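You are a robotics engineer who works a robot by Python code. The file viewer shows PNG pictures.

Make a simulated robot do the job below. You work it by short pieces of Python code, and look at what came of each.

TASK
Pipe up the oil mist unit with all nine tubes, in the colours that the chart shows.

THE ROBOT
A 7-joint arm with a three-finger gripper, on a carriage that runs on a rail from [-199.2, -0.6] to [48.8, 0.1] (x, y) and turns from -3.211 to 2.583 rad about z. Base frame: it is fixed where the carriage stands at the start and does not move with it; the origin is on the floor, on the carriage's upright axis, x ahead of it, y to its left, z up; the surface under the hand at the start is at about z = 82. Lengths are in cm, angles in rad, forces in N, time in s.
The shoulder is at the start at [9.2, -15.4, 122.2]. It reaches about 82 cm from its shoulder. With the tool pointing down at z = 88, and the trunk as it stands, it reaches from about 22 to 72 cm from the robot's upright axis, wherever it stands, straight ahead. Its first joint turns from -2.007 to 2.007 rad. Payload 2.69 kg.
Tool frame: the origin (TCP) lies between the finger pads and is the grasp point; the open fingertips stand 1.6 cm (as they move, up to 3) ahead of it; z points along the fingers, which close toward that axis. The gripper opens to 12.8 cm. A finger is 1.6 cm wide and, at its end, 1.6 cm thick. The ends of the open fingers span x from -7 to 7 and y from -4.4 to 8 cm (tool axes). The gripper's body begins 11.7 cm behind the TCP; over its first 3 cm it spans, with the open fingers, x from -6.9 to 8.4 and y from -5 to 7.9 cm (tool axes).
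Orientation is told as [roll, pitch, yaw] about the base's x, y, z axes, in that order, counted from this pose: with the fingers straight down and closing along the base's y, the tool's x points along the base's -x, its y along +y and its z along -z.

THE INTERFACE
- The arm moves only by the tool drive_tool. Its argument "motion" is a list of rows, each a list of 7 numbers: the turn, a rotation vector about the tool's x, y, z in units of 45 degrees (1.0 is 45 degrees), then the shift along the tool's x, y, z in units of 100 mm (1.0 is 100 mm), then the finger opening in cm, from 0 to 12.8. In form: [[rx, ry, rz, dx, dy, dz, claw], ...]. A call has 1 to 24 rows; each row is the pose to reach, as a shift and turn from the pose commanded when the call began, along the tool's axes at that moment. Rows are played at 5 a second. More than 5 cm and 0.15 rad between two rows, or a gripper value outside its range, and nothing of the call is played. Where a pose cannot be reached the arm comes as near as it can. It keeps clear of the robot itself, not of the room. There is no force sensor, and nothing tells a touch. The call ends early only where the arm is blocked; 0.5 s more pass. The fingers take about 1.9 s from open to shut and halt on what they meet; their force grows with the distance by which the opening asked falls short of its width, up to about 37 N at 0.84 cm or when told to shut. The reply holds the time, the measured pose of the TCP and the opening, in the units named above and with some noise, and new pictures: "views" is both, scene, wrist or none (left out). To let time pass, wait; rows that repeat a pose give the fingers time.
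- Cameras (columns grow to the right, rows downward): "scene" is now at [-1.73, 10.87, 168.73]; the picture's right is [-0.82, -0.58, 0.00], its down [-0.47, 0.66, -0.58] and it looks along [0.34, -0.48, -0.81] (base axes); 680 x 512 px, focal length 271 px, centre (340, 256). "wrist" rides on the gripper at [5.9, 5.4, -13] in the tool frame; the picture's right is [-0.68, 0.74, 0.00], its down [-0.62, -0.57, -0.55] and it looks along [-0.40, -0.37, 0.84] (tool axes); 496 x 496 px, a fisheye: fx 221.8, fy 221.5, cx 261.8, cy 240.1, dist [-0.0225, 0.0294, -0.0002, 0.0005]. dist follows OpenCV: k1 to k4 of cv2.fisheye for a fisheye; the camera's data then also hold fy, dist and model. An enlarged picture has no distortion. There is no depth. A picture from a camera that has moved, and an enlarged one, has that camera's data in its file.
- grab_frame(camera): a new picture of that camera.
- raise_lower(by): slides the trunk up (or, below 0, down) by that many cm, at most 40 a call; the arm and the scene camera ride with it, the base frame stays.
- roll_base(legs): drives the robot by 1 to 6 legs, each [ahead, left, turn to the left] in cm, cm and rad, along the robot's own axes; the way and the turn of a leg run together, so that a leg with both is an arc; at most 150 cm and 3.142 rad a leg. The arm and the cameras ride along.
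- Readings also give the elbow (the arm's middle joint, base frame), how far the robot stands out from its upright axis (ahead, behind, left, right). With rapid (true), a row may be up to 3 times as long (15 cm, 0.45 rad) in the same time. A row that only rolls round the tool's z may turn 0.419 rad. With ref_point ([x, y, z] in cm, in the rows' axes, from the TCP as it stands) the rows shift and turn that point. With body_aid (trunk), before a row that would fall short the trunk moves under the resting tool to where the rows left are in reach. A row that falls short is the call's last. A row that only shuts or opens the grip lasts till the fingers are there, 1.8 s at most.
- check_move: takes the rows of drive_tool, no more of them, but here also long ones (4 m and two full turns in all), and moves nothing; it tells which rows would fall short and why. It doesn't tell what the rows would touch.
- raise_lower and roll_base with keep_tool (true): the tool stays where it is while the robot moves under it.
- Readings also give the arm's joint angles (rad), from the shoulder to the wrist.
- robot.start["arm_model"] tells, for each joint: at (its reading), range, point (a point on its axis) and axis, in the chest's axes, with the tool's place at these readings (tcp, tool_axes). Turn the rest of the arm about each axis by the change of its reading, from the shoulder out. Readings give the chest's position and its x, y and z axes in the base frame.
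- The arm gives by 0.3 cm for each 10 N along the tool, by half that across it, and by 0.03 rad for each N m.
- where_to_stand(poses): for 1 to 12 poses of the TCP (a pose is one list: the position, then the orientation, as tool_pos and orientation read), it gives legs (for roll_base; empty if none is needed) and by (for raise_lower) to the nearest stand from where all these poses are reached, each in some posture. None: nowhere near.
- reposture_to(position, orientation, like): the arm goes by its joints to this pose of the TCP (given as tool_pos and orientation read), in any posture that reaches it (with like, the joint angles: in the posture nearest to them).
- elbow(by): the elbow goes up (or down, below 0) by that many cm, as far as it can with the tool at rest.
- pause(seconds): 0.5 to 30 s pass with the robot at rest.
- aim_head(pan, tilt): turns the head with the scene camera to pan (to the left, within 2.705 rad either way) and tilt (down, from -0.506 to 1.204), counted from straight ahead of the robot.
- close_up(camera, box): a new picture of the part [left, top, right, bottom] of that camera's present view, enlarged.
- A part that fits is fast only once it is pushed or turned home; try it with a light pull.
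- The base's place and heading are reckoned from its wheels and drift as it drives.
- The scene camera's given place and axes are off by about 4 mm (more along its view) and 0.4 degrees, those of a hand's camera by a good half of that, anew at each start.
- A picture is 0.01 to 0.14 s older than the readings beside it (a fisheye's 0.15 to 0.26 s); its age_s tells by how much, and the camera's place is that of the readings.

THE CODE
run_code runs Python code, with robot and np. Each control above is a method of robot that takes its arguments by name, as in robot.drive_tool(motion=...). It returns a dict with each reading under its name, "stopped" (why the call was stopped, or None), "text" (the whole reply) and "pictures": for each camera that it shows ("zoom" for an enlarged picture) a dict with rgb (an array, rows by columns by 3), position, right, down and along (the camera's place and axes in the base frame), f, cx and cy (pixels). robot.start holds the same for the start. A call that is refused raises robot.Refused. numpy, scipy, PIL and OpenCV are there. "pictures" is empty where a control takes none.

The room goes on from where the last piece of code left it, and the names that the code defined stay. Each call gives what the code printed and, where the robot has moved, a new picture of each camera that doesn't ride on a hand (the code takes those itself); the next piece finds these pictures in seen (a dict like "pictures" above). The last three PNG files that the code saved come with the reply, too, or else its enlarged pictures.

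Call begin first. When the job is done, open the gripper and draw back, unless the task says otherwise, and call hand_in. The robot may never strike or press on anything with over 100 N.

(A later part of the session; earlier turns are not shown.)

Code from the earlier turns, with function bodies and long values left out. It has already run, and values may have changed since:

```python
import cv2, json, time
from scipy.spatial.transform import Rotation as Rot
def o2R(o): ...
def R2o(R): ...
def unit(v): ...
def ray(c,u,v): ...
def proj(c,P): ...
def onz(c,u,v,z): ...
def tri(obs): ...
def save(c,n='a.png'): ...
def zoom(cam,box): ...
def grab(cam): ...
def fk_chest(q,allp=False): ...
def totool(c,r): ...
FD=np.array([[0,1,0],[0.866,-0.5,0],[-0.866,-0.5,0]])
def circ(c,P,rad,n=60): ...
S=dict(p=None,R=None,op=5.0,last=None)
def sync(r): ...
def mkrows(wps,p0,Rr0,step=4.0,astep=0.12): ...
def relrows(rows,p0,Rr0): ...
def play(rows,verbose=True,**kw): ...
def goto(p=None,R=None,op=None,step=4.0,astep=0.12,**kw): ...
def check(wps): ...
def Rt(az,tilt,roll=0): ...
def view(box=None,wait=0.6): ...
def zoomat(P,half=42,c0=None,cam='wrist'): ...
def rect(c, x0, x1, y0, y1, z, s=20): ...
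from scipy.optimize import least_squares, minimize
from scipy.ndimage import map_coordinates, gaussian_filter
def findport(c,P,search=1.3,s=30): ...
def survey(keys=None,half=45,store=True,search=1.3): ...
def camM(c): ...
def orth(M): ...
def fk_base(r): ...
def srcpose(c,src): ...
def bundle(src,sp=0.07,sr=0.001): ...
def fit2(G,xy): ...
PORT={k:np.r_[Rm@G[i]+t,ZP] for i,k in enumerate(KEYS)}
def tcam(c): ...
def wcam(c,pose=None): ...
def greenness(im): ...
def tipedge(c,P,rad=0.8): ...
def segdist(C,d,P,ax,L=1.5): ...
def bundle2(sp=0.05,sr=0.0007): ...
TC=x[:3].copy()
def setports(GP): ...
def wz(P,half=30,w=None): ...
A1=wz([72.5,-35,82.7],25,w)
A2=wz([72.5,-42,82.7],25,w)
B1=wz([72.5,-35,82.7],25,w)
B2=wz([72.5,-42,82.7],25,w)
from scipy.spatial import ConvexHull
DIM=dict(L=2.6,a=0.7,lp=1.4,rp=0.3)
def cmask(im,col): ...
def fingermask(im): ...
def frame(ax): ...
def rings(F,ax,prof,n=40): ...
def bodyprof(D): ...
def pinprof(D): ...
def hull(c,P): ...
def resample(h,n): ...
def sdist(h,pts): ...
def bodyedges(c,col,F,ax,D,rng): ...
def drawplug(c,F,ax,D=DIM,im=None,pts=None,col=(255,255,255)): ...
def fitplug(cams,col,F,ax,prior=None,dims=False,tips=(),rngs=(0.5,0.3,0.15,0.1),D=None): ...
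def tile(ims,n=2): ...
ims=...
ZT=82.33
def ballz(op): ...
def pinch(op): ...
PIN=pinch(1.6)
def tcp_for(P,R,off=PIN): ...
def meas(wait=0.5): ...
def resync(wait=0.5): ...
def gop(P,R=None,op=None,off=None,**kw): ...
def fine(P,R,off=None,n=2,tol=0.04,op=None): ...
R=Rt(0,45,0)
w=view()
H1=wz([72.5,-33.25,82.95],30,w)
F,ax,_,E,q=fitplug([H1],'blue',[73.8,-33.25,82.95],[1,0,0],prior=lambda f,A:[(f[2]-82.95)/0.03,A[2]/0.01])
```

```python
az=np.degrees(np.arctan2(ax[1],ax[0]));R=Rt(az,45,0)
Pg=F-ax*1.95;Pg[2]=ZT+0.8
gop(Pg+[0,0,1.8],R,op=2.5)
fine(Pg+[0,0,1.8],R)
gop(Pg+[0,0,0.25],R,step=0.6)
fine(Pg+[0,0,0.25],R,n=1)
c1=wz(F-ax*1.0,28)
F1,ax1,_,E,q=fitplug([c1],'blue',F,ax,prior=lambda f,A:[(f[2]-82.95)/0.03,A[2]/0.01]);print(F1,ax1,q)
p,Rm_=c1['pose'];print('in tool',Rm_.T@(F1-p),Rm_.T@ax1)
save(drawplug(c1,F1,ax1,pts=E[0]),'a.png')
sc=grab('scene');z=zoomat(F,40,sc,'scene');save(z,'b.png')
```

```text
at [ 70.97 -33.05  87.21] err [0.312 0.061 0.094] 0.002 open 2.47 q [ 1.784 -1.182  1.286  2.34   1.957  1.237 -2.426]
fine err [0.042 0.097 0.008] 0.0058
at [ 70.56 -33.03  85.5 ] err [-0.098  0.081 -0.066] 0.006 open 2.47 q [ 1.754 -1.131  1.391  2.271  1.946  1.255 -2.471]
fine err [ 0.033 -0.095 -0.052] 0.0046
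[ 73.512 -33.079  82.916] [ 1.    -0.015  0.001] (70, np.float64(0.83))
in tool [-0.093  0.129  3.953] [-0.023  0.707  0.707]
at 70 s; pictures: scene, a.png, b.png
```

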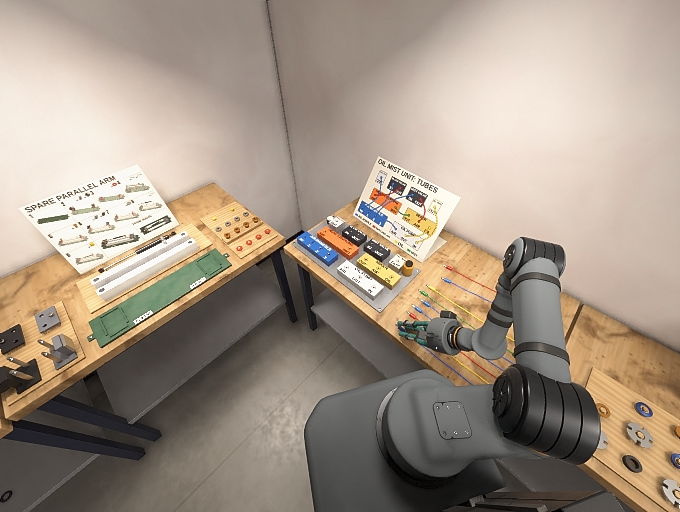

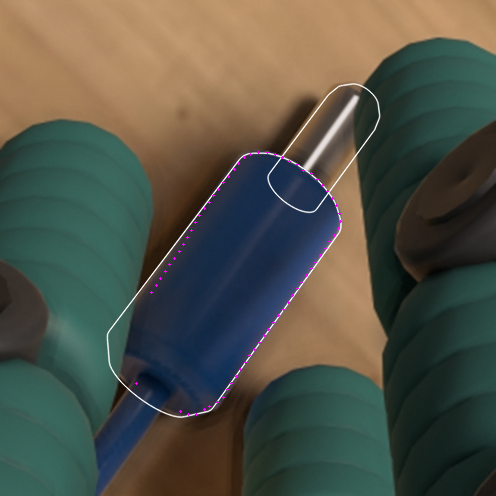

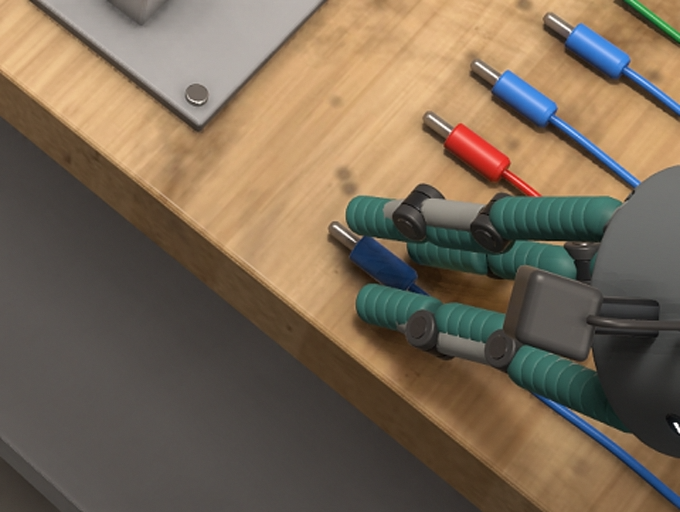

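```python
print(S['last']['chest position'])
Pg=F1-ax1*1.95;Pg[2]=ZT+0.8
gop(Pg+[0,0,0.08],R,op=2.0)
r=gop(Pg,R,op=1.6)
r=goto(op=0.9)
c1=wz(F1-ax1*1.0,28);print(c1['r']['opening'])
def heldprior(c,sx=0.03):
    p,Rm_=c['pose']
    return lambda f,A:[(Rm_.T@(f-A*1.9-p))[0]/sx,(Rm_.T@A)[0]/0.05]
F2,ax2,_,E,q=fitplug([c1],'blue',F1,ax1,prior=heldprior(c1));print(F2,ax2,q)
p,Rm_=c1['pose'];print('in tool',Rm_.T@(F2-p),Rm_.T@ax2,'pinch',p+Rm_@PIN)
save(drawplug(c1,F2,ax2,pts=E[0]),'a.png')
sc=grab('scene');z=zoomat(F,28,sc,'scene');save(z,'b.png')
```

```text
[48.35, 0.12, 125.47]
at [ 70.53 -33.14  85.58] err [ 0.022 -0.076  0.184] 0.006 open 2.02 q [ 1.761 -1.134  1.393  2.274  1.948  1.264 -2.478]
at [ 70.41 -33.23  85.43] err [-0.098 -0.166  0.114] 0.004 open 1.64 q [ 1.758 -1.127  1.395  2.265  1.941  1.253 -2.475]
at [ 70.42 -33.23  85.43] err [-0.088 -0.166  0.114] 0.004 open 1.49 q [ 1.758 -1.127  1.395  2.265  1.941  1.253 -2.475]
1.49
[ 73.586 -33.135  83.044] [0.976 0.013 0.218] (36, np.float64(0.86))
in tool [0.004 0.562 3.745] [-0.004  0.843  0.538] pinch [ 71.595 -33.172  83.105]
at 77 s; pictures: scene, a.png, b.png
```

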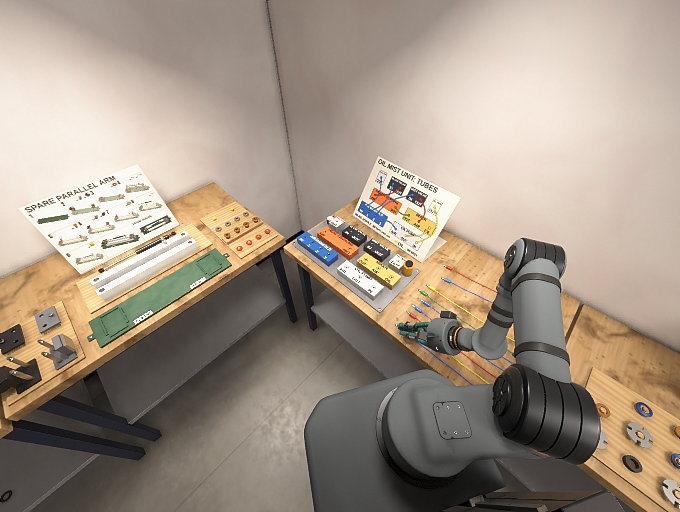

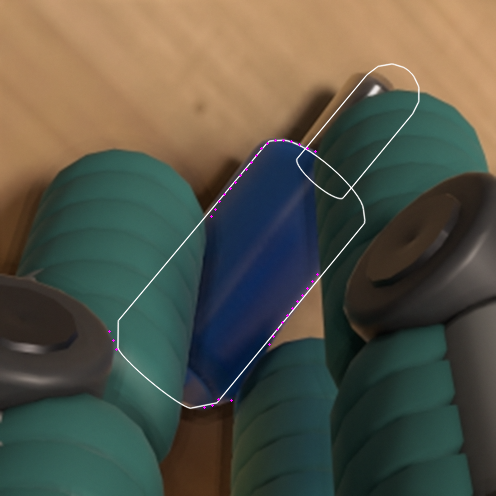

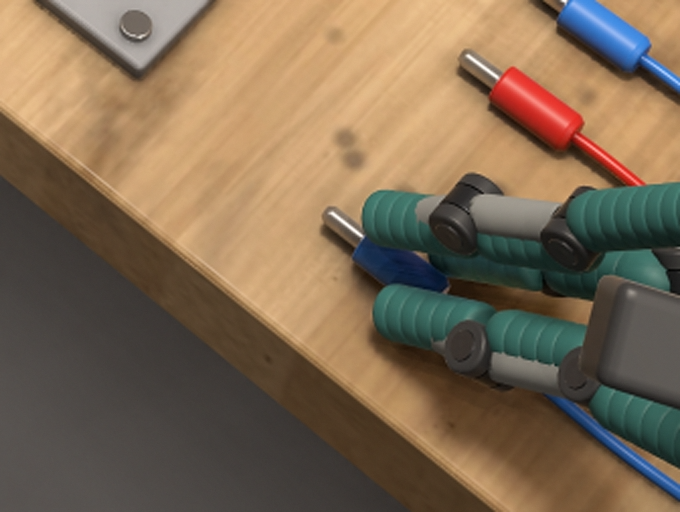

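```python
def drawfingers(c,op,im):
    ct=tcam(c)
    for f in FD:
        cv2.polylines(im,[np.int32(circ(ct,f*(op/2+0.8)+[0,0,ballz(op)],0.79)*16)],False,(255,255,0),1,cv2.LINE_AA,4)
    return im
r=goto(S['p']+[0,0,3],step=1.0)
r=goto(S['p']+[0,0,7],step=2.0)
p,Rm_=meas()
c1=wz(p+Rm_@[0,0,3.2],28);print(c1['r']['opening'])
Ft=PIN+np.array([0,0.707,0.707])*1.95+np.array([0,-0.707,0.707])*0.17
im=drawplug(tcam(c1),Ft,unit([0,1,1]));drawfingers(c1,c1['r']['opening'],im)
save(tile([c1['rgb'],im]),'a.png')
sc=grab('scene');z=zoomat([62,-34,88],70,sc,'scene');save(z,'b.png')
save(grab('wrist'),'c.png')
```

```text
at [ 70.66 -33.22  88.42] err [ 0.152 -0.156  0.104] 0.004 open 1.49 q [ 1.756 -1.126  1.283  2.36   1.939  1.237 -2.454]
at [ 70.48 -33.12  95.45] err [-0.028 -0.056  0.134] 0.005 open 1.49 q [ 1.731 -1.086  1.005  2.552  1.911  1.166 -2.358]
1.49
at 81 s; pictures: scene, a.png, b.png, c.png
```

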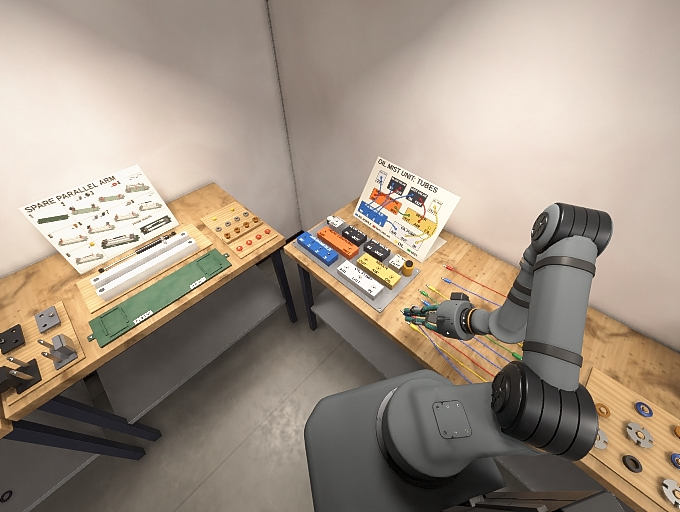

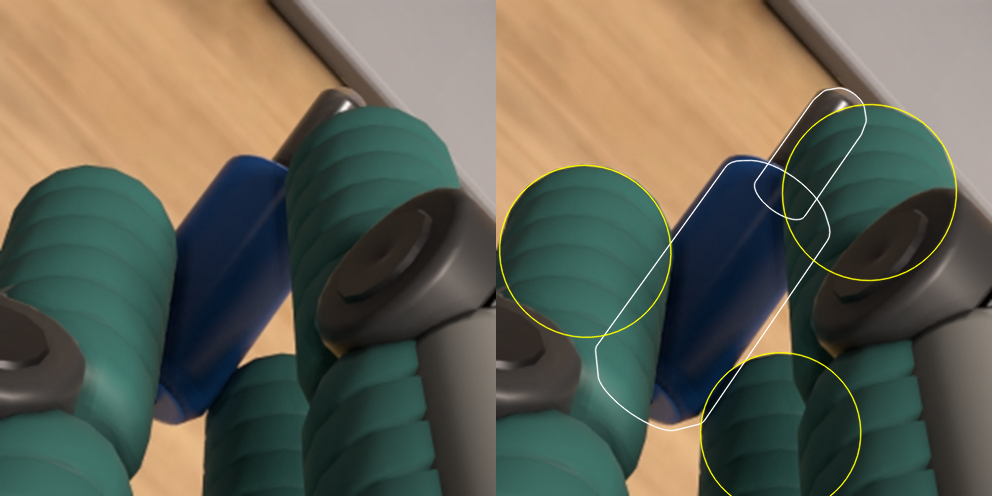

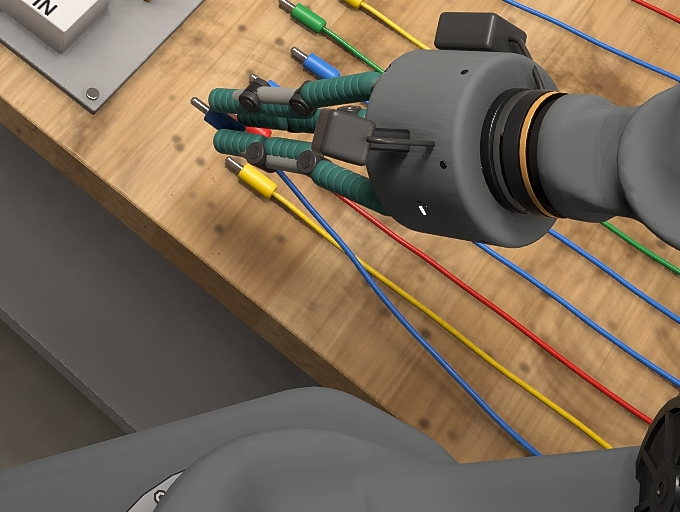

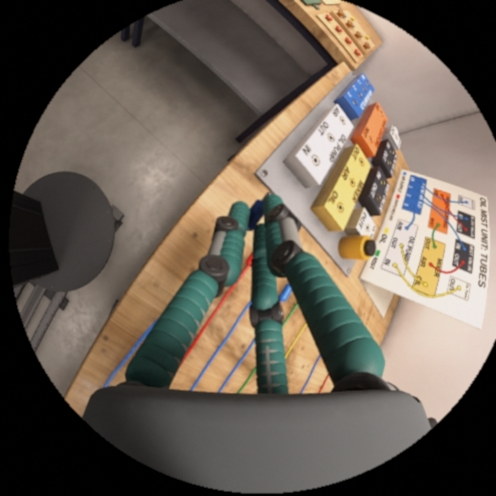

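```python
def path(wps,step=3.0,astep=0.1,off=None,dry=False,**kw):
    off=PIN if off is None else off
    rows=mkrows([(np.array(P,float),R,S['op']) for P,R in wps],S['p']+S['R']@off,S['R'],step,astep)
    rows=[(P-R@off,R,op) for P,R,op in rows]
    if dry:
        k=max(1,int(np.ceil(len(rows)/24)));sub=rows[::-1][::k][::-1]
        return robot.check_move(motion=relrows(sub,S['p'],S['R']))['text']
    return play(rows,**kw)
print(onz(sc,287,232,82),onz(sc,200,285,82),onz(sc,0,420,82),onz(sc,285,247,82),onz(sc,440,372,82))
wps=[([78,-34,99],Rt(0,30,0)),([80,-34,110],Rt(0,12,-10)),([80,-34,120],Rt(0,0,-30))]
print(path(wps,dry=True))
r=path(wps)
r=robot.pause(seconds=1.5)
sc=grab('scene');z=zoomat([80,-34,100],110,sc,'scene');save(z,'b.png')
save(grab('wrist'),'c.png')
```

```text
[140.323 -37.322  82.   ] [141.15    5.977  82.   ] [138.004  68.106  82.   ] [133.294 -30.594  82.   ] [ 54.985 -30.923  82.   ]
every row is in reach
at [ 80.66 -33.55 122.55] err [-0.033  0.05   0.259] 0.004 open 1.49 q [ 0.593 -0.48  -0.014  1.901 -0.435  1.491 -0.045]
at 87 s; pictures: scene, b.png, c.png
```

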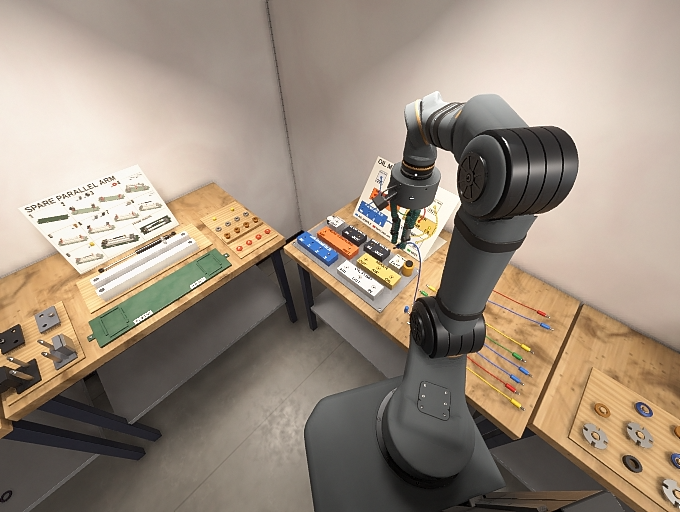

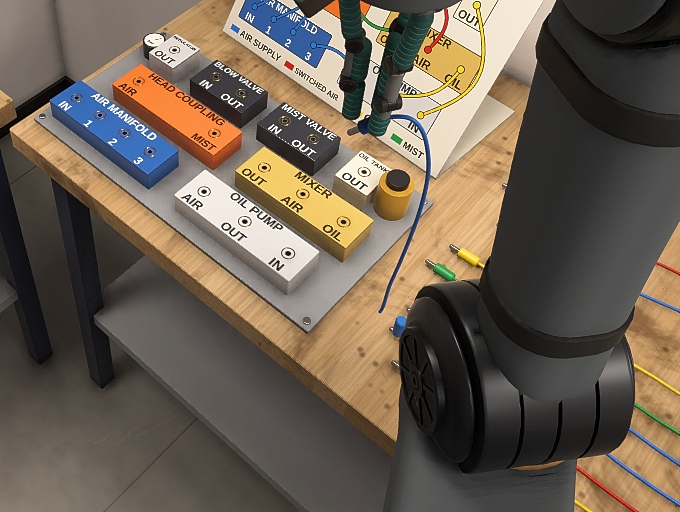

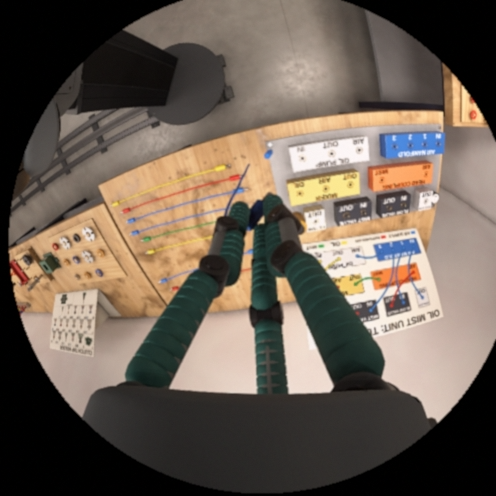

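```python
ims=[]
for i in range(4):
    r=robot.pause(seconds=0.5 if i<3 else 4)
    ims.append(zoom('wrist',[225,125,305,205])['rgb'])
save(tile(ims),'a.png')
sc=grab('scene');z=zoomat([80,-34,92],45,sc,'scene');save(z,'b.png')
```

```text
at 98 s; pictures: scene, a.png, b.png
```

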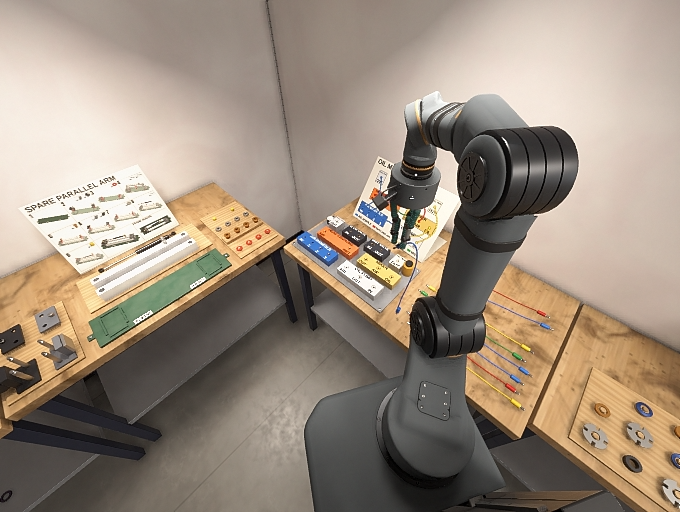

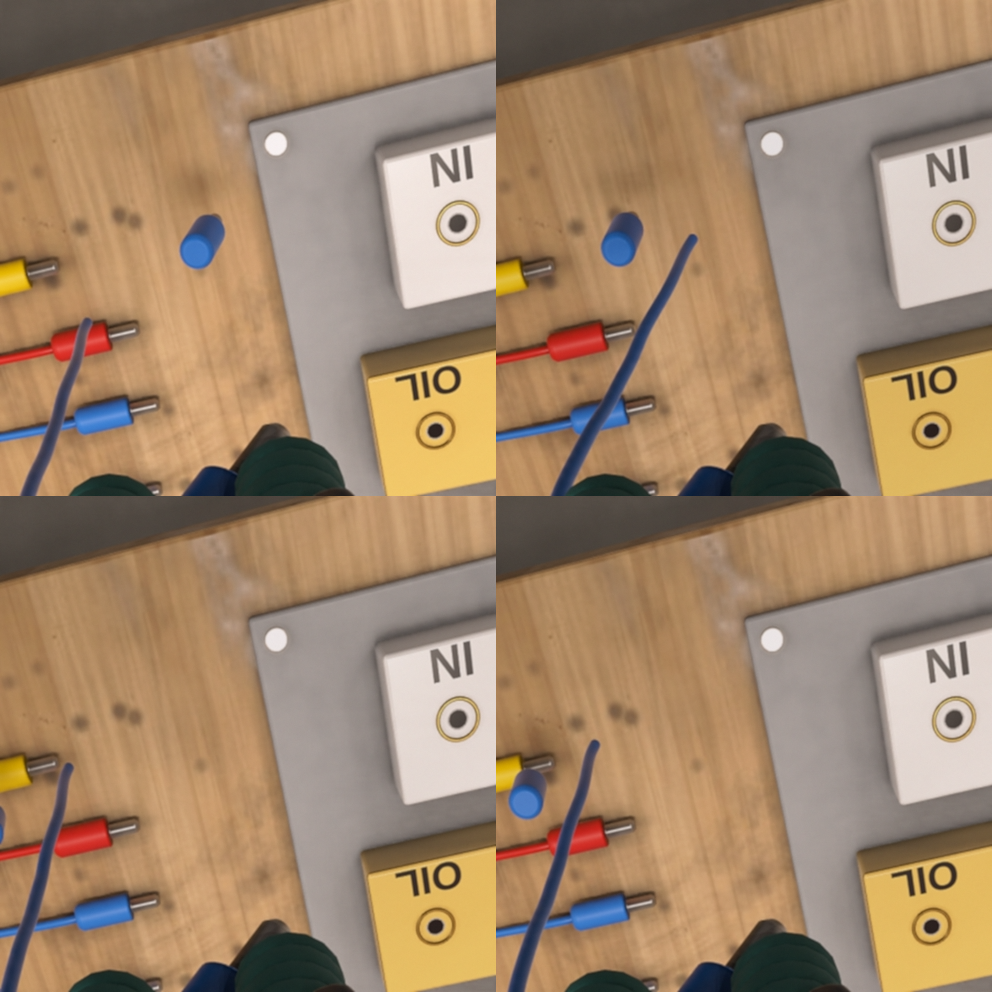

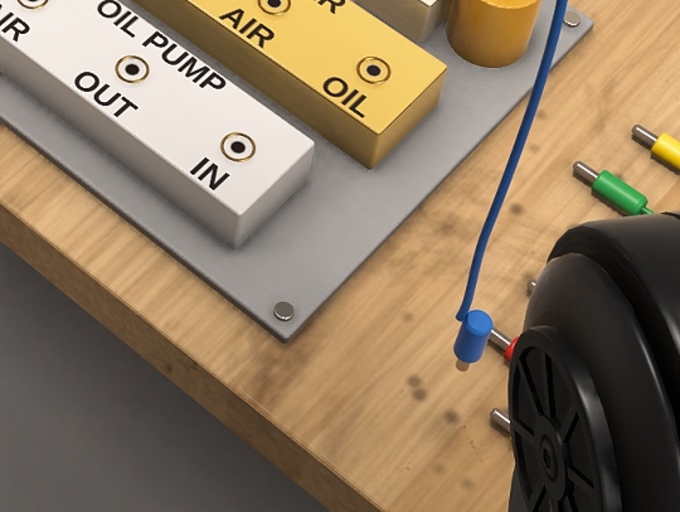

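```python
wps=[([88,-22,120],Rt(60,0,0)),([100,-19,119],Rt(-25,0,180)),([106,-20,116],Rt(-25,20,180))]
print(path(wps,dry=True))
r=path(wps,step=2.0)
r=robot.raise_lower(by=-13);print(r['text']);resync(1.0)
wps=[([112,-22,96],Rt(-25,45,180))]
print(path(wps,dry=True))
r=path(wps,step=1.5,astep=0.06)
save(grab('wrist'),'c.png')
sc=grab('scene');z=zoomat([115,-28,85],80,sc,'scene');save(z,'b.png')
```

```text
every row is in reach
at [104.53 -19.14 118.1 ] err [-0.078  0.211  0.221] 0.005 open 1.49 q [ 0.368 -0.93   0.255  1.822 -0.45   0.88  -1.222]
t: 110.7
tool_pos: [104.51, -19.18, 105.1]
orientation: [-0.351, 0.0, 1.137]
opening: 1.49
joint angles: [0.4, -0.965, 0.271, 1.801, -0.452, 0.888, -1.22]
elbow: [73.71, -15.69, 139.4]
trunk travel left (down, up): [-74.3, 24.7]
robot x, y, heading: [48.3, 0.01, -0.551]
stands out: [60.9, 235.0, 22.9, 151.1]
chest position: [48.3, 0.07, 112.67]
chest axes: [[0.853, -0.5219, 0.0], [0.5219, 0.853, 0.0], [0.0, 0.0, 1.0]]
head pan, tilt: [-0.251, 0.85]
every row is in reach
at [109.93 -21.05  97.06] err [-0.089  0.026  0.006] 0.003 open 1.49 q [ 0.908 -1.62   0.66   1.827 -1.766  0.476  0.414]
at 115 s; pictures: scene, c.png, b.png
```

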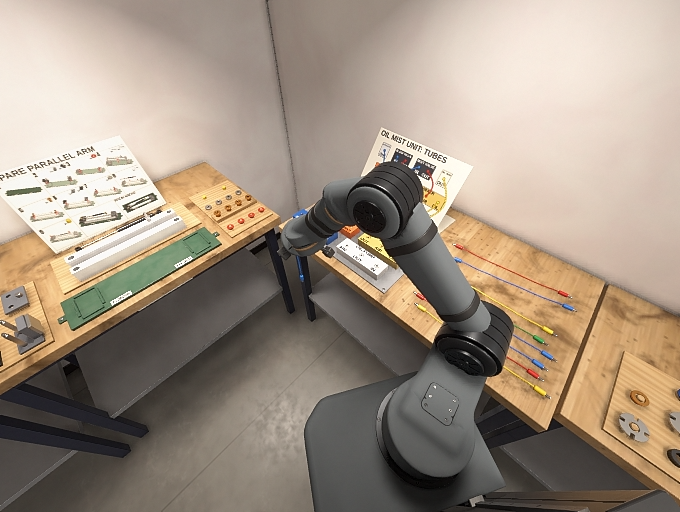

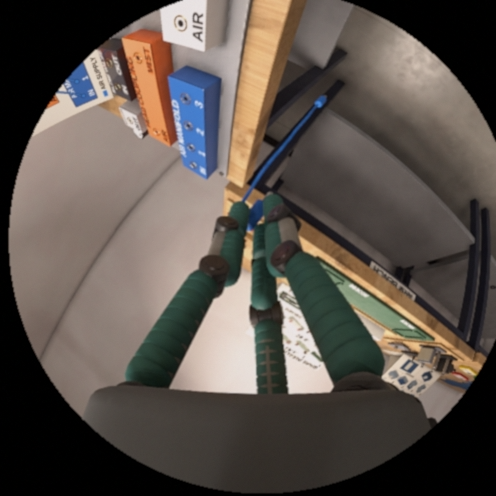

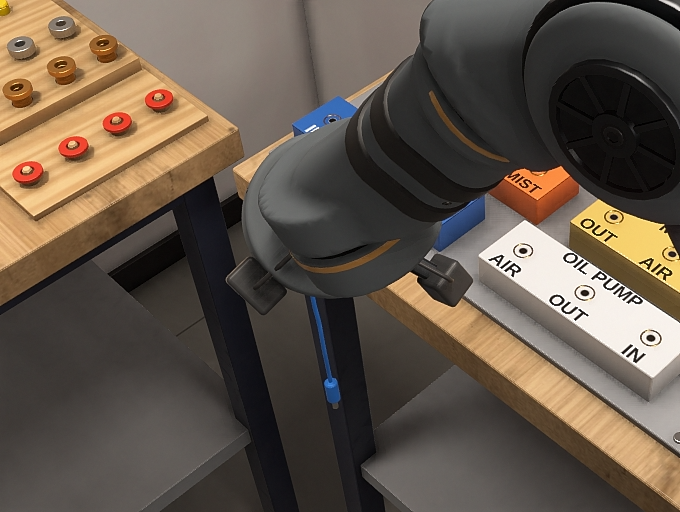

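```python
zA=z;poseA=meas()
R=Rt(-25,45,180)
wps=[([114,-33,95],R),(PORT['mIN']+[-1,0,7.5],R)]
print(path(wps,dry=True))
r=path(wps,step=1.5,astep=0.06)
w=view(wait=1.5);save(w,'c.png');p,Rm_=fk_base(w['r'])
c1=wz(p+Rm_@[0,0,3.2],28,w)
im=drawplug(tcam(c1),Ft,unit([0,1,1]));drawfingers(c1,c1['r']['opening'],im)
save(tile([c1['rgb'],im]),'a.png')
sc=grab('scene');zB=zoomat([120,-33,92],60,sc,'scene');poseB=(p,Rm_);save(zB,'b.png')
```

```text
every row is in reach
at [125.47 -36.85  95.12] err [-0.036  0.033  0.187] 0.003 open 1.49 q [ 0.138 -0.335  0.909  1.37  -0.679  0.117 -0.892]
at 124 s; pictures: scene, c.png, a.png, b.png
```

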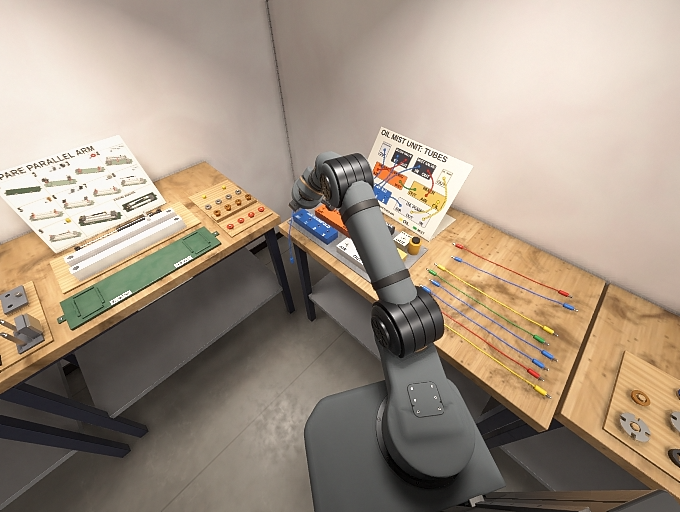

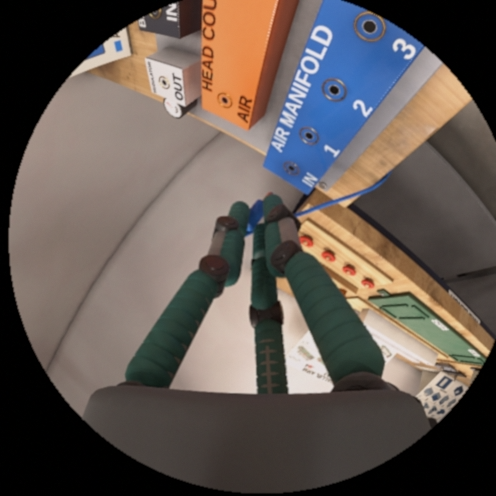

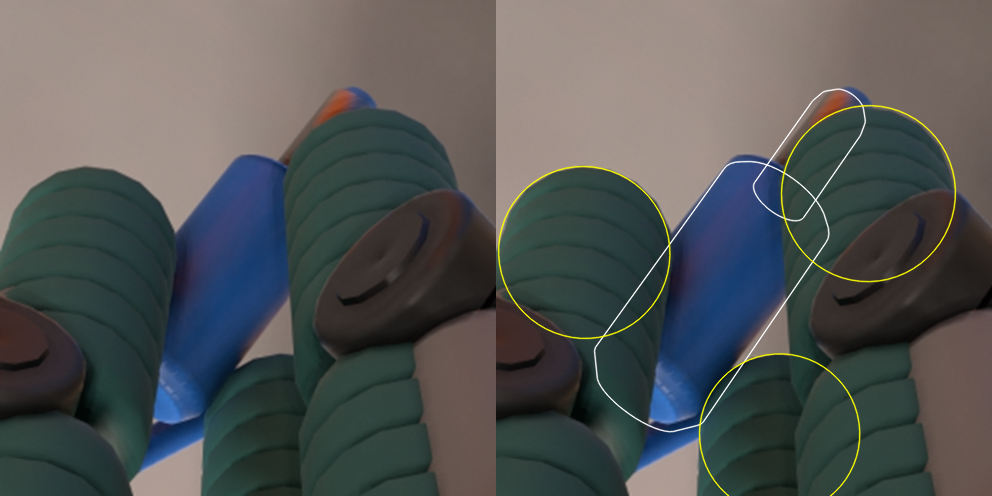

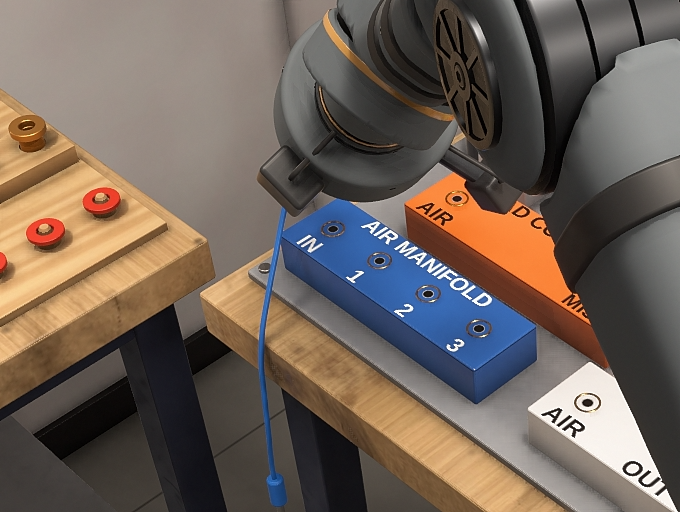

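```python
def intool(c,pose):
    p,R=pose;d=dict(c);d['position']=R.T@(c['position']-p)
    for k in ['right','down','along']: d[k]=R.T@c[k]
    return d
print('boxL',tri([(intool(zA,poseA),255,285),(intool(zB,poseB),291,179)]),'boxR',tri([(intool(zA,poseA),443,280),(intool(zB,poseB),492,195)]))
def occmask(c,op):
    # finger pixels (colour), grown a little
    m=fingermask(cv2.GaussianBlur(c['rgb'],(0,0),1.0)).astype(np.uint8)
    m=cv2.morphologyEx(m,cv2.MORPH_OPEN,np.ones((7,7),np.uint8))
    if op is not None:
        ct=tcam(c)
        for i in (0,1):
            P=FD[i]*(op/2+0.8);pts=np.vstack([circ(ct,P+[0,0,z],0.8) for z in (ballz(op),-0.5)]+[circ(ct,P+FD[i]*0.15+[0,0,z],1.0) for z in (-0.5,-3)])
            cv2.fillConvexPoly(m,np.int32(pts[ConvexHull(pts).vertices]),1)
    return cv2.dilate(m,np.ones((7,7),np.uint8))>0
def gedges(c,h,other,rng,k,occ,n):
    if 'lab' not in c: c['lab']=cv2.GaussianBlur(np.sqrt(c['rgb'].astype(np.float32)+4)*16,(0,0),1.2)
    L=c['lab'];H,W=occ.shape;p,nn=resample(h,n);ts=np.arange(-rng*k,rng*k+0.1,0.5);out=[]
    keep=sdist(other,p)>3
    for pi,ni in zip(p[keep],nn[keep]):
        q=pi+np.outer(ts,ni)
        if q.min()<1 or q[:,0].max()>W-2 or q[:,1].max()>H-2: continue
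        if occ[int(pi[1]),int(pi[0])]: continue
        v=np.array([map_coordinates(L[...,j],[q[:,1],q[:,0]],order=1) for j in range(3)]);g=np.linalg.norm(np.gradient(v,axis=1),axis=0)*2
        g=gaussian_filter(g,1.0)*(~occ[np.int32(q[:,1]),np.int32(q[:,0])]);gw=g*np.exp(-0.5*(ts/(rng*k))**2);i=np.argmax(gw)
        if g[i]<3.0 or i in (0,len(ts)-1) or g[i-1]==0 or g[i+1]==0: continue
        out.append(q[i])
    return np.array(out).reshape(-1,2)
def fit2plug(cams,F,ax,prior=None,ops=None,rngs=(0.25,0.15,0.1,0.07),pin=True,tips=()):
    F=np.array(F,float);ax=unit(ax);D=DIM;ops=ops or [None]*len(cams);occ=[occmask(c,o) for c,o in zip(cams,ops)]
    for rng in rngs:
        E=[]
        for c,oc in zip(cams,occ):
            k=c['f']/np.dot(F-c['position'],c['along']);hb=hull(c,rings(F,ax,bodyprof(D)));hp=hull(c,rings(F,ax,pinprof(D)))
            E.append((gedges(c,hb,hp,rng,k,oc,130),gedges(c,hp,hb,rng,k,oc,70) if pin else np.zeros((0,2)),k))
        a,b=frame(ax);n=sum(len(e[0])+len(e[1]) for e in E)
        un=lambda x:(F+x[:3],unit(ax+a*x[3]+b*x[4]))
        def res(x):
            f,A=un(x);Pb=rings(f,A,bodyprof(D));Pp=rings(f,A,pinprof(D),24);out=[]
            for c,(eb,ep,k) in zip(cams,E):
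                if len(eb): out.append(sdist(hull(c,Pb),eb)/k/0.02)
                if len(ep): out.append(sdist(hull(c,Pp),ep)/k/0.02)
            for c,uv in tips: out.append(np.cross(ray(c,*uv),f+A*(D['lp']-D['rp'])-c['position'])/0.005)
            if prior: out.append(np.array(prior(f,A)))
            return np.concatenate(out+[x*1.0])
        def loss(z):
            rho=np.vstack([np.log1p(z),1/(1+z),-1/(1+z)**2]);rho[0,n:]=z[n:];rho[1,n:]=1;rho[2,n:]=0;return rho
        o=least_squares(res,np.zeros(5),loss=loss,f_scale=max(1,rng/0.08));F,ax=un(o.x)
    return F,ax,[np.vstack(e[:2]) for e in E],(n,round(float(np.mean(np.abs(o.fun[:n])<2)),2))
def pinchprior(f,A):
    s=np.dot(f-PIN,A);q=f-A*s
    return [q[0]/0.004,A[0]/0.006]
def fitheld(c,F,ax,**kw):
    ct=tcam(c);op=c['r']['opening']
    F,ax,E,q=fit2plug([ct],F,ax,prior=pinchprior,ops=[op],**kw)
    s=np.dot(F-PIN,ax);o=F-ax*s-PIN
    print('held F',F,'ax',ax,'phi',round(np.degrees(np.arctan2(ax[1],ax[2])),1),'pinch->face',round(s,2),'off',o,q)
    return F,ax,drawplug(ct,F,ax,pts=E[0])
Ft,At,im=fitheld(c1,Ft,unit([0,1,1]))
ims=[im]
for k in ['mIN','m1','m2','hAIR']:
    c=wz(PORT[k],28,w);f=findport(c,PORT[k],0.8);print(k,None if f is None else (f[0]-PORT[k],f[2]))
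    if k=='mIN': ims.append(c['rgb'])
save(tile(ims),'a.png')
```

```text
boxL (array([ -4.541,   2.87 , -15.026]), [0.05260902853102407, 0.05260902853102247]) boxR (array([  7.662,   5.927, -10.565]), [0.011276866305023314, 0.011276866305026948])
held F [-0.03   0.478  3.883] ax [-0.015  0.771  0.637] phi 50.5 pinch->face 2.0 off [-0.    -0.264  0.319] (71, 0.97)
mIN (array([-0.179,  0.074,  0.   ]), np.float32(0.013066505))
m1 (array([-0.161,  0.084,  0.   ]), np.float32(0.015705185))
m2 (array([-0.134,  0.083,  0.   ]), np.float32(0.009948347))
hAIR (array([-0.17 ,  0.113,  0.   ]), np.float32(0.0035577929))
at 124 s; pictures: a.png
```

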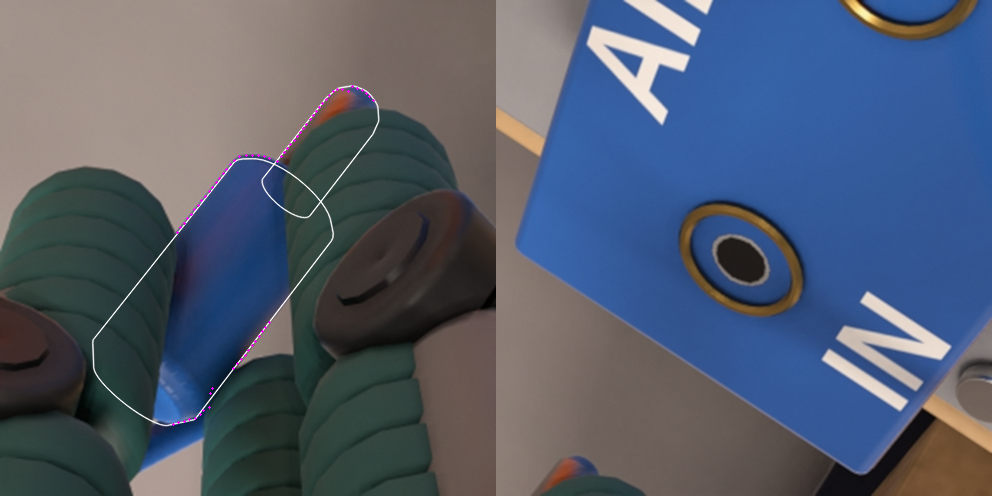

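```python
wps=[([116,-30,97],Rt(-25,45,180)),([108,-18,102],Rt(-25,40,180)),([98,-6,108],Rt(15,40,180)),([90,2,112],Rt(55,40,180))]
print(path(wps,dry=True))
r=path(wps,step=2,astep=0.08)
w=view(wait=2.5);p,Rm_=fk_base(w['r'])
c1=wz(p+Rm_@[0,0,3.2],28,w)
Ft,At,im=fitheld(c1,Ft,At)
sc=grab('scene');zC=zoomat(p+Rm_@[0,0,2.5],22,sc,'scene');poseC=(p,Rm_)
zt_=intool(zC,poseC);im2=drawplug(zt_,Ft,At)
for f in FD: cv2.polylines(im2,[np.int32(circ(zt_,f*(1.49/2+0.8)+[0,0,ballz(1.49)],0.79)*16)],False,(255,255,0),1,cv2.LINE_AA,4)
save(im,'a.png');save(im2,'b.png');save(zC,'c.png');print(zt_['position'],zC['f'])
```

```text
every row is in reach
at [ 88.8    0.55 113.28] err [-0.004  0.258  0.039] 0.004 open 1.49 q [ 0.756 -1.496 -0.164  2.18   0.508  0.846 -3.019]
held F [-0.025  0.527  3.89 ] ax [-0.012  0.781  0.624] phi 51.4 pinch->face 2.04 off [ 0.    -0.263  0.329] (71, 1.0)
[-32.154 -21.895 -39.873] 4185.9
at 136 s; pictures: scene, a.png, b.png, c.png
```

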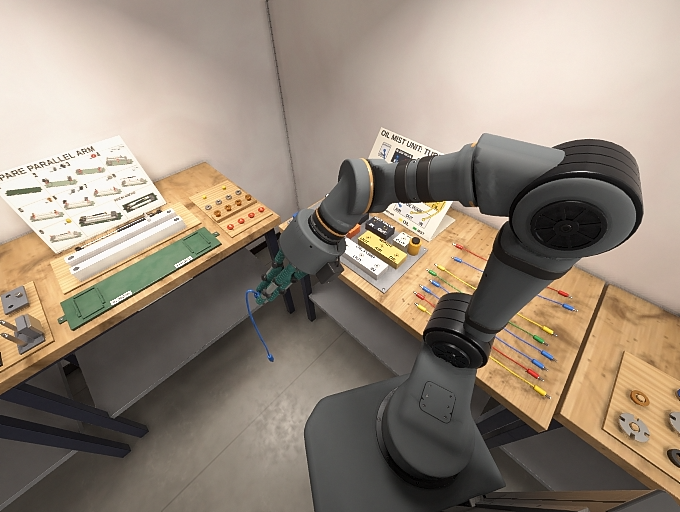

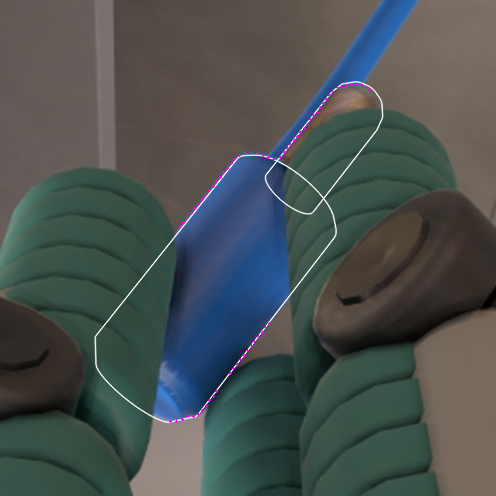

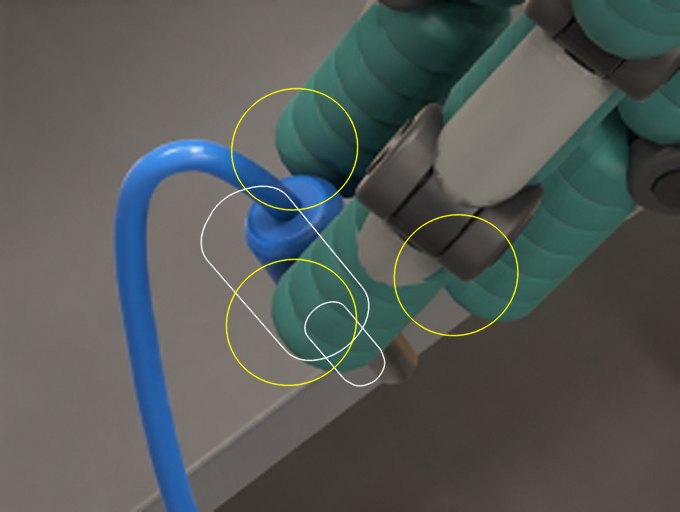

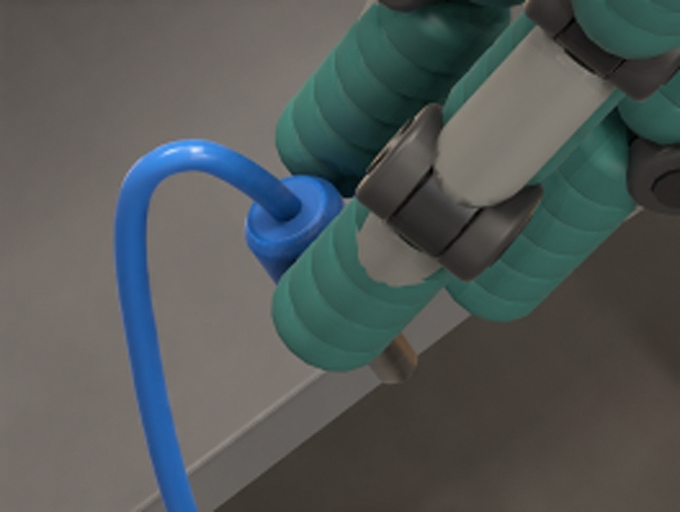

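```python
def align_fingers(ct,op,sh0):
    c=dict(ct);c['cx']+=sh0[0];c['cy']+=sh0[1]
    g=gaussian_filter(np.clip(greenness(c['rgb'])/0.16,0,1),0.7)
    for it in range(3):
        pts=[]
        for i,f in enumerate(FD):
            P=f*(op/2+0.8)+[0,0,ballz(op)];u=proj(c,P);d=unit(u-proj(c,P-[0,0,1.]));a0=np.arctan2(d[1],d[0]);rp=np.linalg.norm(circ(c,P,0.79)-u,axis=1).mean()
            for a in a0+np.radians(np.arange(-88,89,6)):
                n=np.array([np.cos(a),np.sin(a)]);rs=np.arange(0.8*rp,1.2*rp,0.25);q=u+np.outer(rs,n);v=map_coordinates(g,[q[:,1],q[:,0]],order=1)
                if v[0]>0.8 and v[-1]<0.2: pts.append((i,n,rs[np.argmax(v<0.5)]-rp))
        A=np.array([np.r_[n,1] for i,n,e in pts]);b=np.array([e for i,n,e in pts])
        o=least_squares(lambda x:np.r_[A@x-b,x[2]*2],np.zeros(3),loss='cauchy');c['cx']+=o.x[0];c['cy']+=o.x[1]
    print('shift',c['cx']-ct['cx'],c['cy']-ct['cy'],o.x,[ (i,np.round(np.mean([r for (j,_,_),r in zip(pts,o.fun) if j==i]),2)) for i in range(3)],len(pts))
    return c
zs=align_fingers(zt_,1.49,(45,-13))
Fj,Aj,E,q=fit2plug([tcam(c1),zs],Ft+[0.03,0.03,-0.1],At,ops=[1.49,None]);print(Fj,Aj,np.degrees(np.arctan2(Aj[1],Aj[2])),q)
s=np.dot(Fj-PIN,Aj);print(s,Fj-Aj*s-PIN)
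im2=drawplug(zs,Fj,Aj,pts=E[1])
for f in FD: cv2.polylines(im2,[np.int32(circ(zs,f*(1.49/2+0.8)+[0,0,ballz(1.49)],0.79)*16)],False,(255,255,0),1,cv2.LINE_AA,4)
save(tile([drawplug(tcam(c1),Fj,Aj,pts=E[0]),im2]),'a.png')
```

```text
shift 44.37473065154154 -14.710749965434331 [0.02 0.08 0.04] [(0, np.float64(0.28)), (1, np.float64(-0.01)), (2, np.float64(0.27))] 59
[0.075 0.711 3.629] [0.037 0.869 0.493] 60.42757488948988 (127, 0.87)
1.9754768100235351 [ 0.003 -0.206  0.364]
at 136 s; pictures: a.png
```

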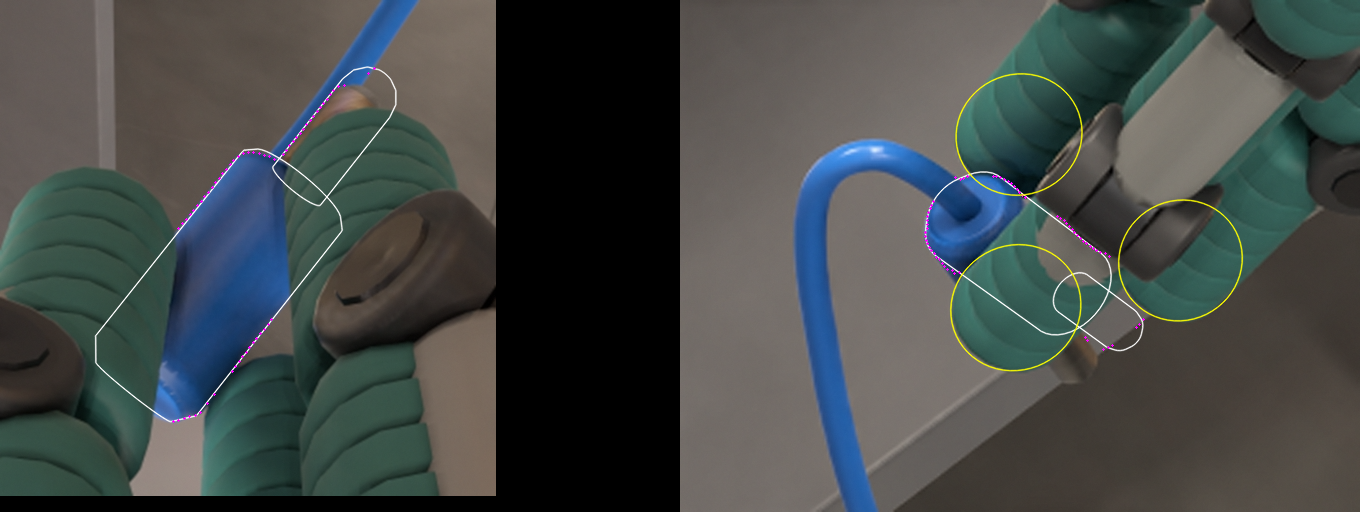

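```python
_occ=occmask
def occmask(c,op):
    m=_occ(c,op)
    if 'xocc' in c: m=m|c['xocc']
    return m
xo=np.zeros(zs['rgb'].shape[:2],np.uint8);cv2.fillConvexPoly(xo,np.int32([[345,200],[420,90],[560,190],[470,300],[400,330],[330,300]]),1);zs['xocc']=xo>0
Fj,Aj,E,q=fit2plug([tcam(c1),zs],Ft+[-0.05,-0.1,0.1],unit(At+[-0.03,-0.05,0.06]),ops=[1.49,None],tips=[(zs,(393,360))],rngs=(0.15,0.1,0.07));print(Fj,Aj,np.degrees(np.arctan2(Aj[1],Aj[2])),q)
s=np.dot(Fj-PIN,Aj);print(s,Fj-Aj*s-PIN,'tip',Fj+Aj*1.42,'single view tip',Ft+At*1.42)
im2=drawplug(zs,Fj,Aj,pts=E[1])
save(tile([drawplug(tcam(c1),Fj,Aj,pts=E[0]),im2]),'a.png')
```

```text
[-0.078  0.49   4.058] [-0.038  0.749  0.662] 48.546809973359444 (138, 0.96)
2.138116026369296 [ 0.002 -0.311  0.353] tip [-0.131  1.554  4.998] single view tip [-0.042  1.636  4.777]
at 136 s; pictures: a.png
```

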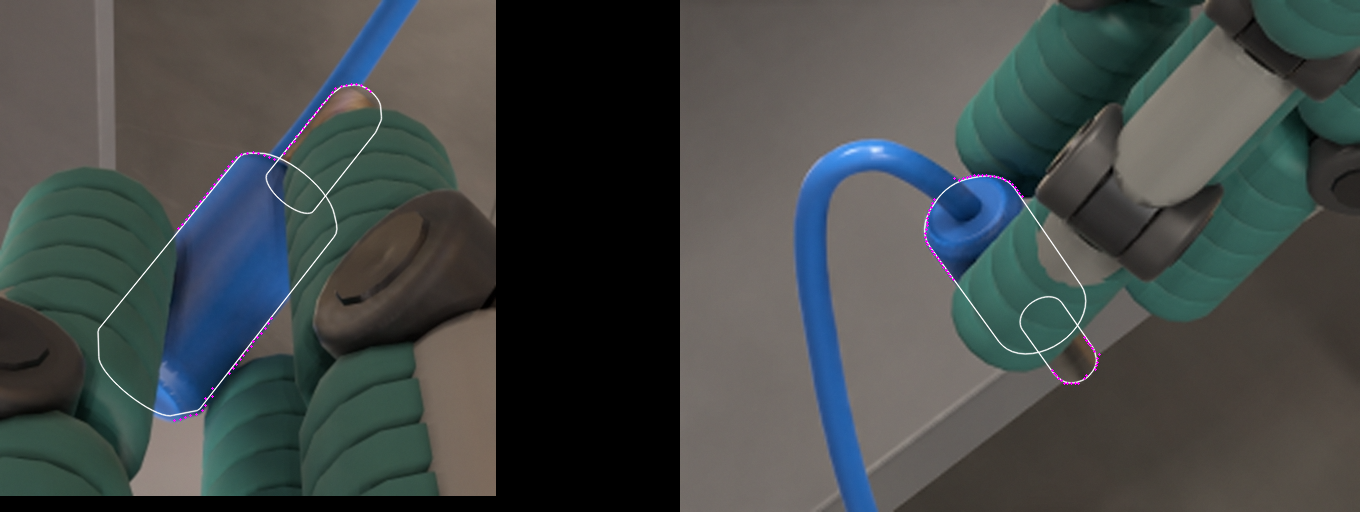

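```python
DIM['a']=0.635
def Rins(A,az,lean=0):
    # tool rotation that makes the plug axis A (tool frame) point straight down, tool leaning toward az
    phi=np.degrees(np.arctan2(A[1],A[2]));R=Rt(az,phi+lean,180);d=R@A;tgt=Rt(az,lean,180)[:,2]
    v=np.cross(d,tgt);return Rot.from_rotvec(v*np.arcsin(min(1,np.linalg.norm(v)))/max(np.linalg.norm(v),1e-9)).as_matrix()@R
def locate(near,w=None,nmax=7,search=0.8,show=False,skip=()):
    # true tool pose relative to the unit, from the ports that are seen
    w=view() if w is None else w;wc=wcam(w);p,R=wc['pose'];obs=[]
    ks=sorted(PORT,key=lambda k:np.linalg.norm(PORT[k]-near))
    for k in ks:
        if k in skip or k in PLUGGED: continue
        uv=proj(wc,PORT[k])
        if np.hypot(*(uv-[258,245]))>232 or uv[1]>380 or uv[1]<12: continue
        c=wz(PORT[k],22,w);f=findport(c,PORT[k],search)
        if f is not None and f[2]<0.1: obs.append((k,ray(tcam(c),*f[1]),f[2]))
        if len(obs)>=nmax: break
    def res(x):
        Rr=Rot.from_rotvec(x[3:]).as_matrix()@R;C=p+x[:3]+Rr@TC
        return np.r_[np.concatenate([(unit(PORT[k]-C)-Rr@d)/0.0005 for k,d,q in obs]) if obs else [],x[:3]/0.3,x[3:]/0.002]
    o=least_squares(res,np.zeros(6),loss='soft_l1');x=o.x
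    e=np.linalg.norm(o.fun[:-6].reshape(-1,3),axis=1)
    print('locate',[(k,round(float(ei),1)) for (k,_,_),ei in zip(obs,e)],'dp',x[:3],'dr',x[3:]*1000)
    return p+x[:3],Rot.from_rotvec(x[3:]).as_matrix()@R,p,R
PLUGGED={}
Ft,At=Fj,Aj;TIP=Ft+At*1.42
R=Rins(At,-25)
wps=[([98,-6,108],Rt(15,40,180)),([110,-20,98],R),([114,-33,95],R),(PORT['mIN']+[-1,0,7.5],R)]
r=path(wps,step=1.5,astep=0.06)
gop(PORT['mIN']+[0,0,2.0],R,off=TIP,step=1.0)
fine(PORT['mIN']+[0,0,2.0],R,off=TIP,n=1)
w=view(wait=1.0);pt,Rtr,p,Rm_=locate(PORT['mIN'],w)
print('tip rel port',pt+Rtr@TIP-PORT['mIN'],'axis',Rtr@At)
c1=wz(p+Rm_@[0,0.5,4],32,w)
save(drawplug(tcam(c1),Ft,At),'a.png');save(w,'c.png')
```

```text
at [125.56 -36.86  94.87] err [ 0.095 -0.034  0.075] 0.005 open 1.43 q [ 0.024 -0.201  0.843  1.48   1.276 -0.093 -2.787]
at [125.98 -36.62  93.04] err [-0.06   0.005  0.187] 0.006 open 1.43 q [ 0.105 -0.316  0.908  1.433  1.232 -0.129 -2.7  ]
fine err [-0.048 -0.022 -0.044] 0.0039
locate [('mIN', 0.3), ('m1', 0.4), ('hAIR', 0.2), ('m2', 0.2), ('reg', 0.1)] dp [ 0.118 -0.056  0.133] dr [ 0.399 -0.416  0.583]
tip rel port [ 0.169 -0.032  2.177] axis [ 0.002  0.004 -1.   ]
at 153 s; pictures: scene, a.png, c.png
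```

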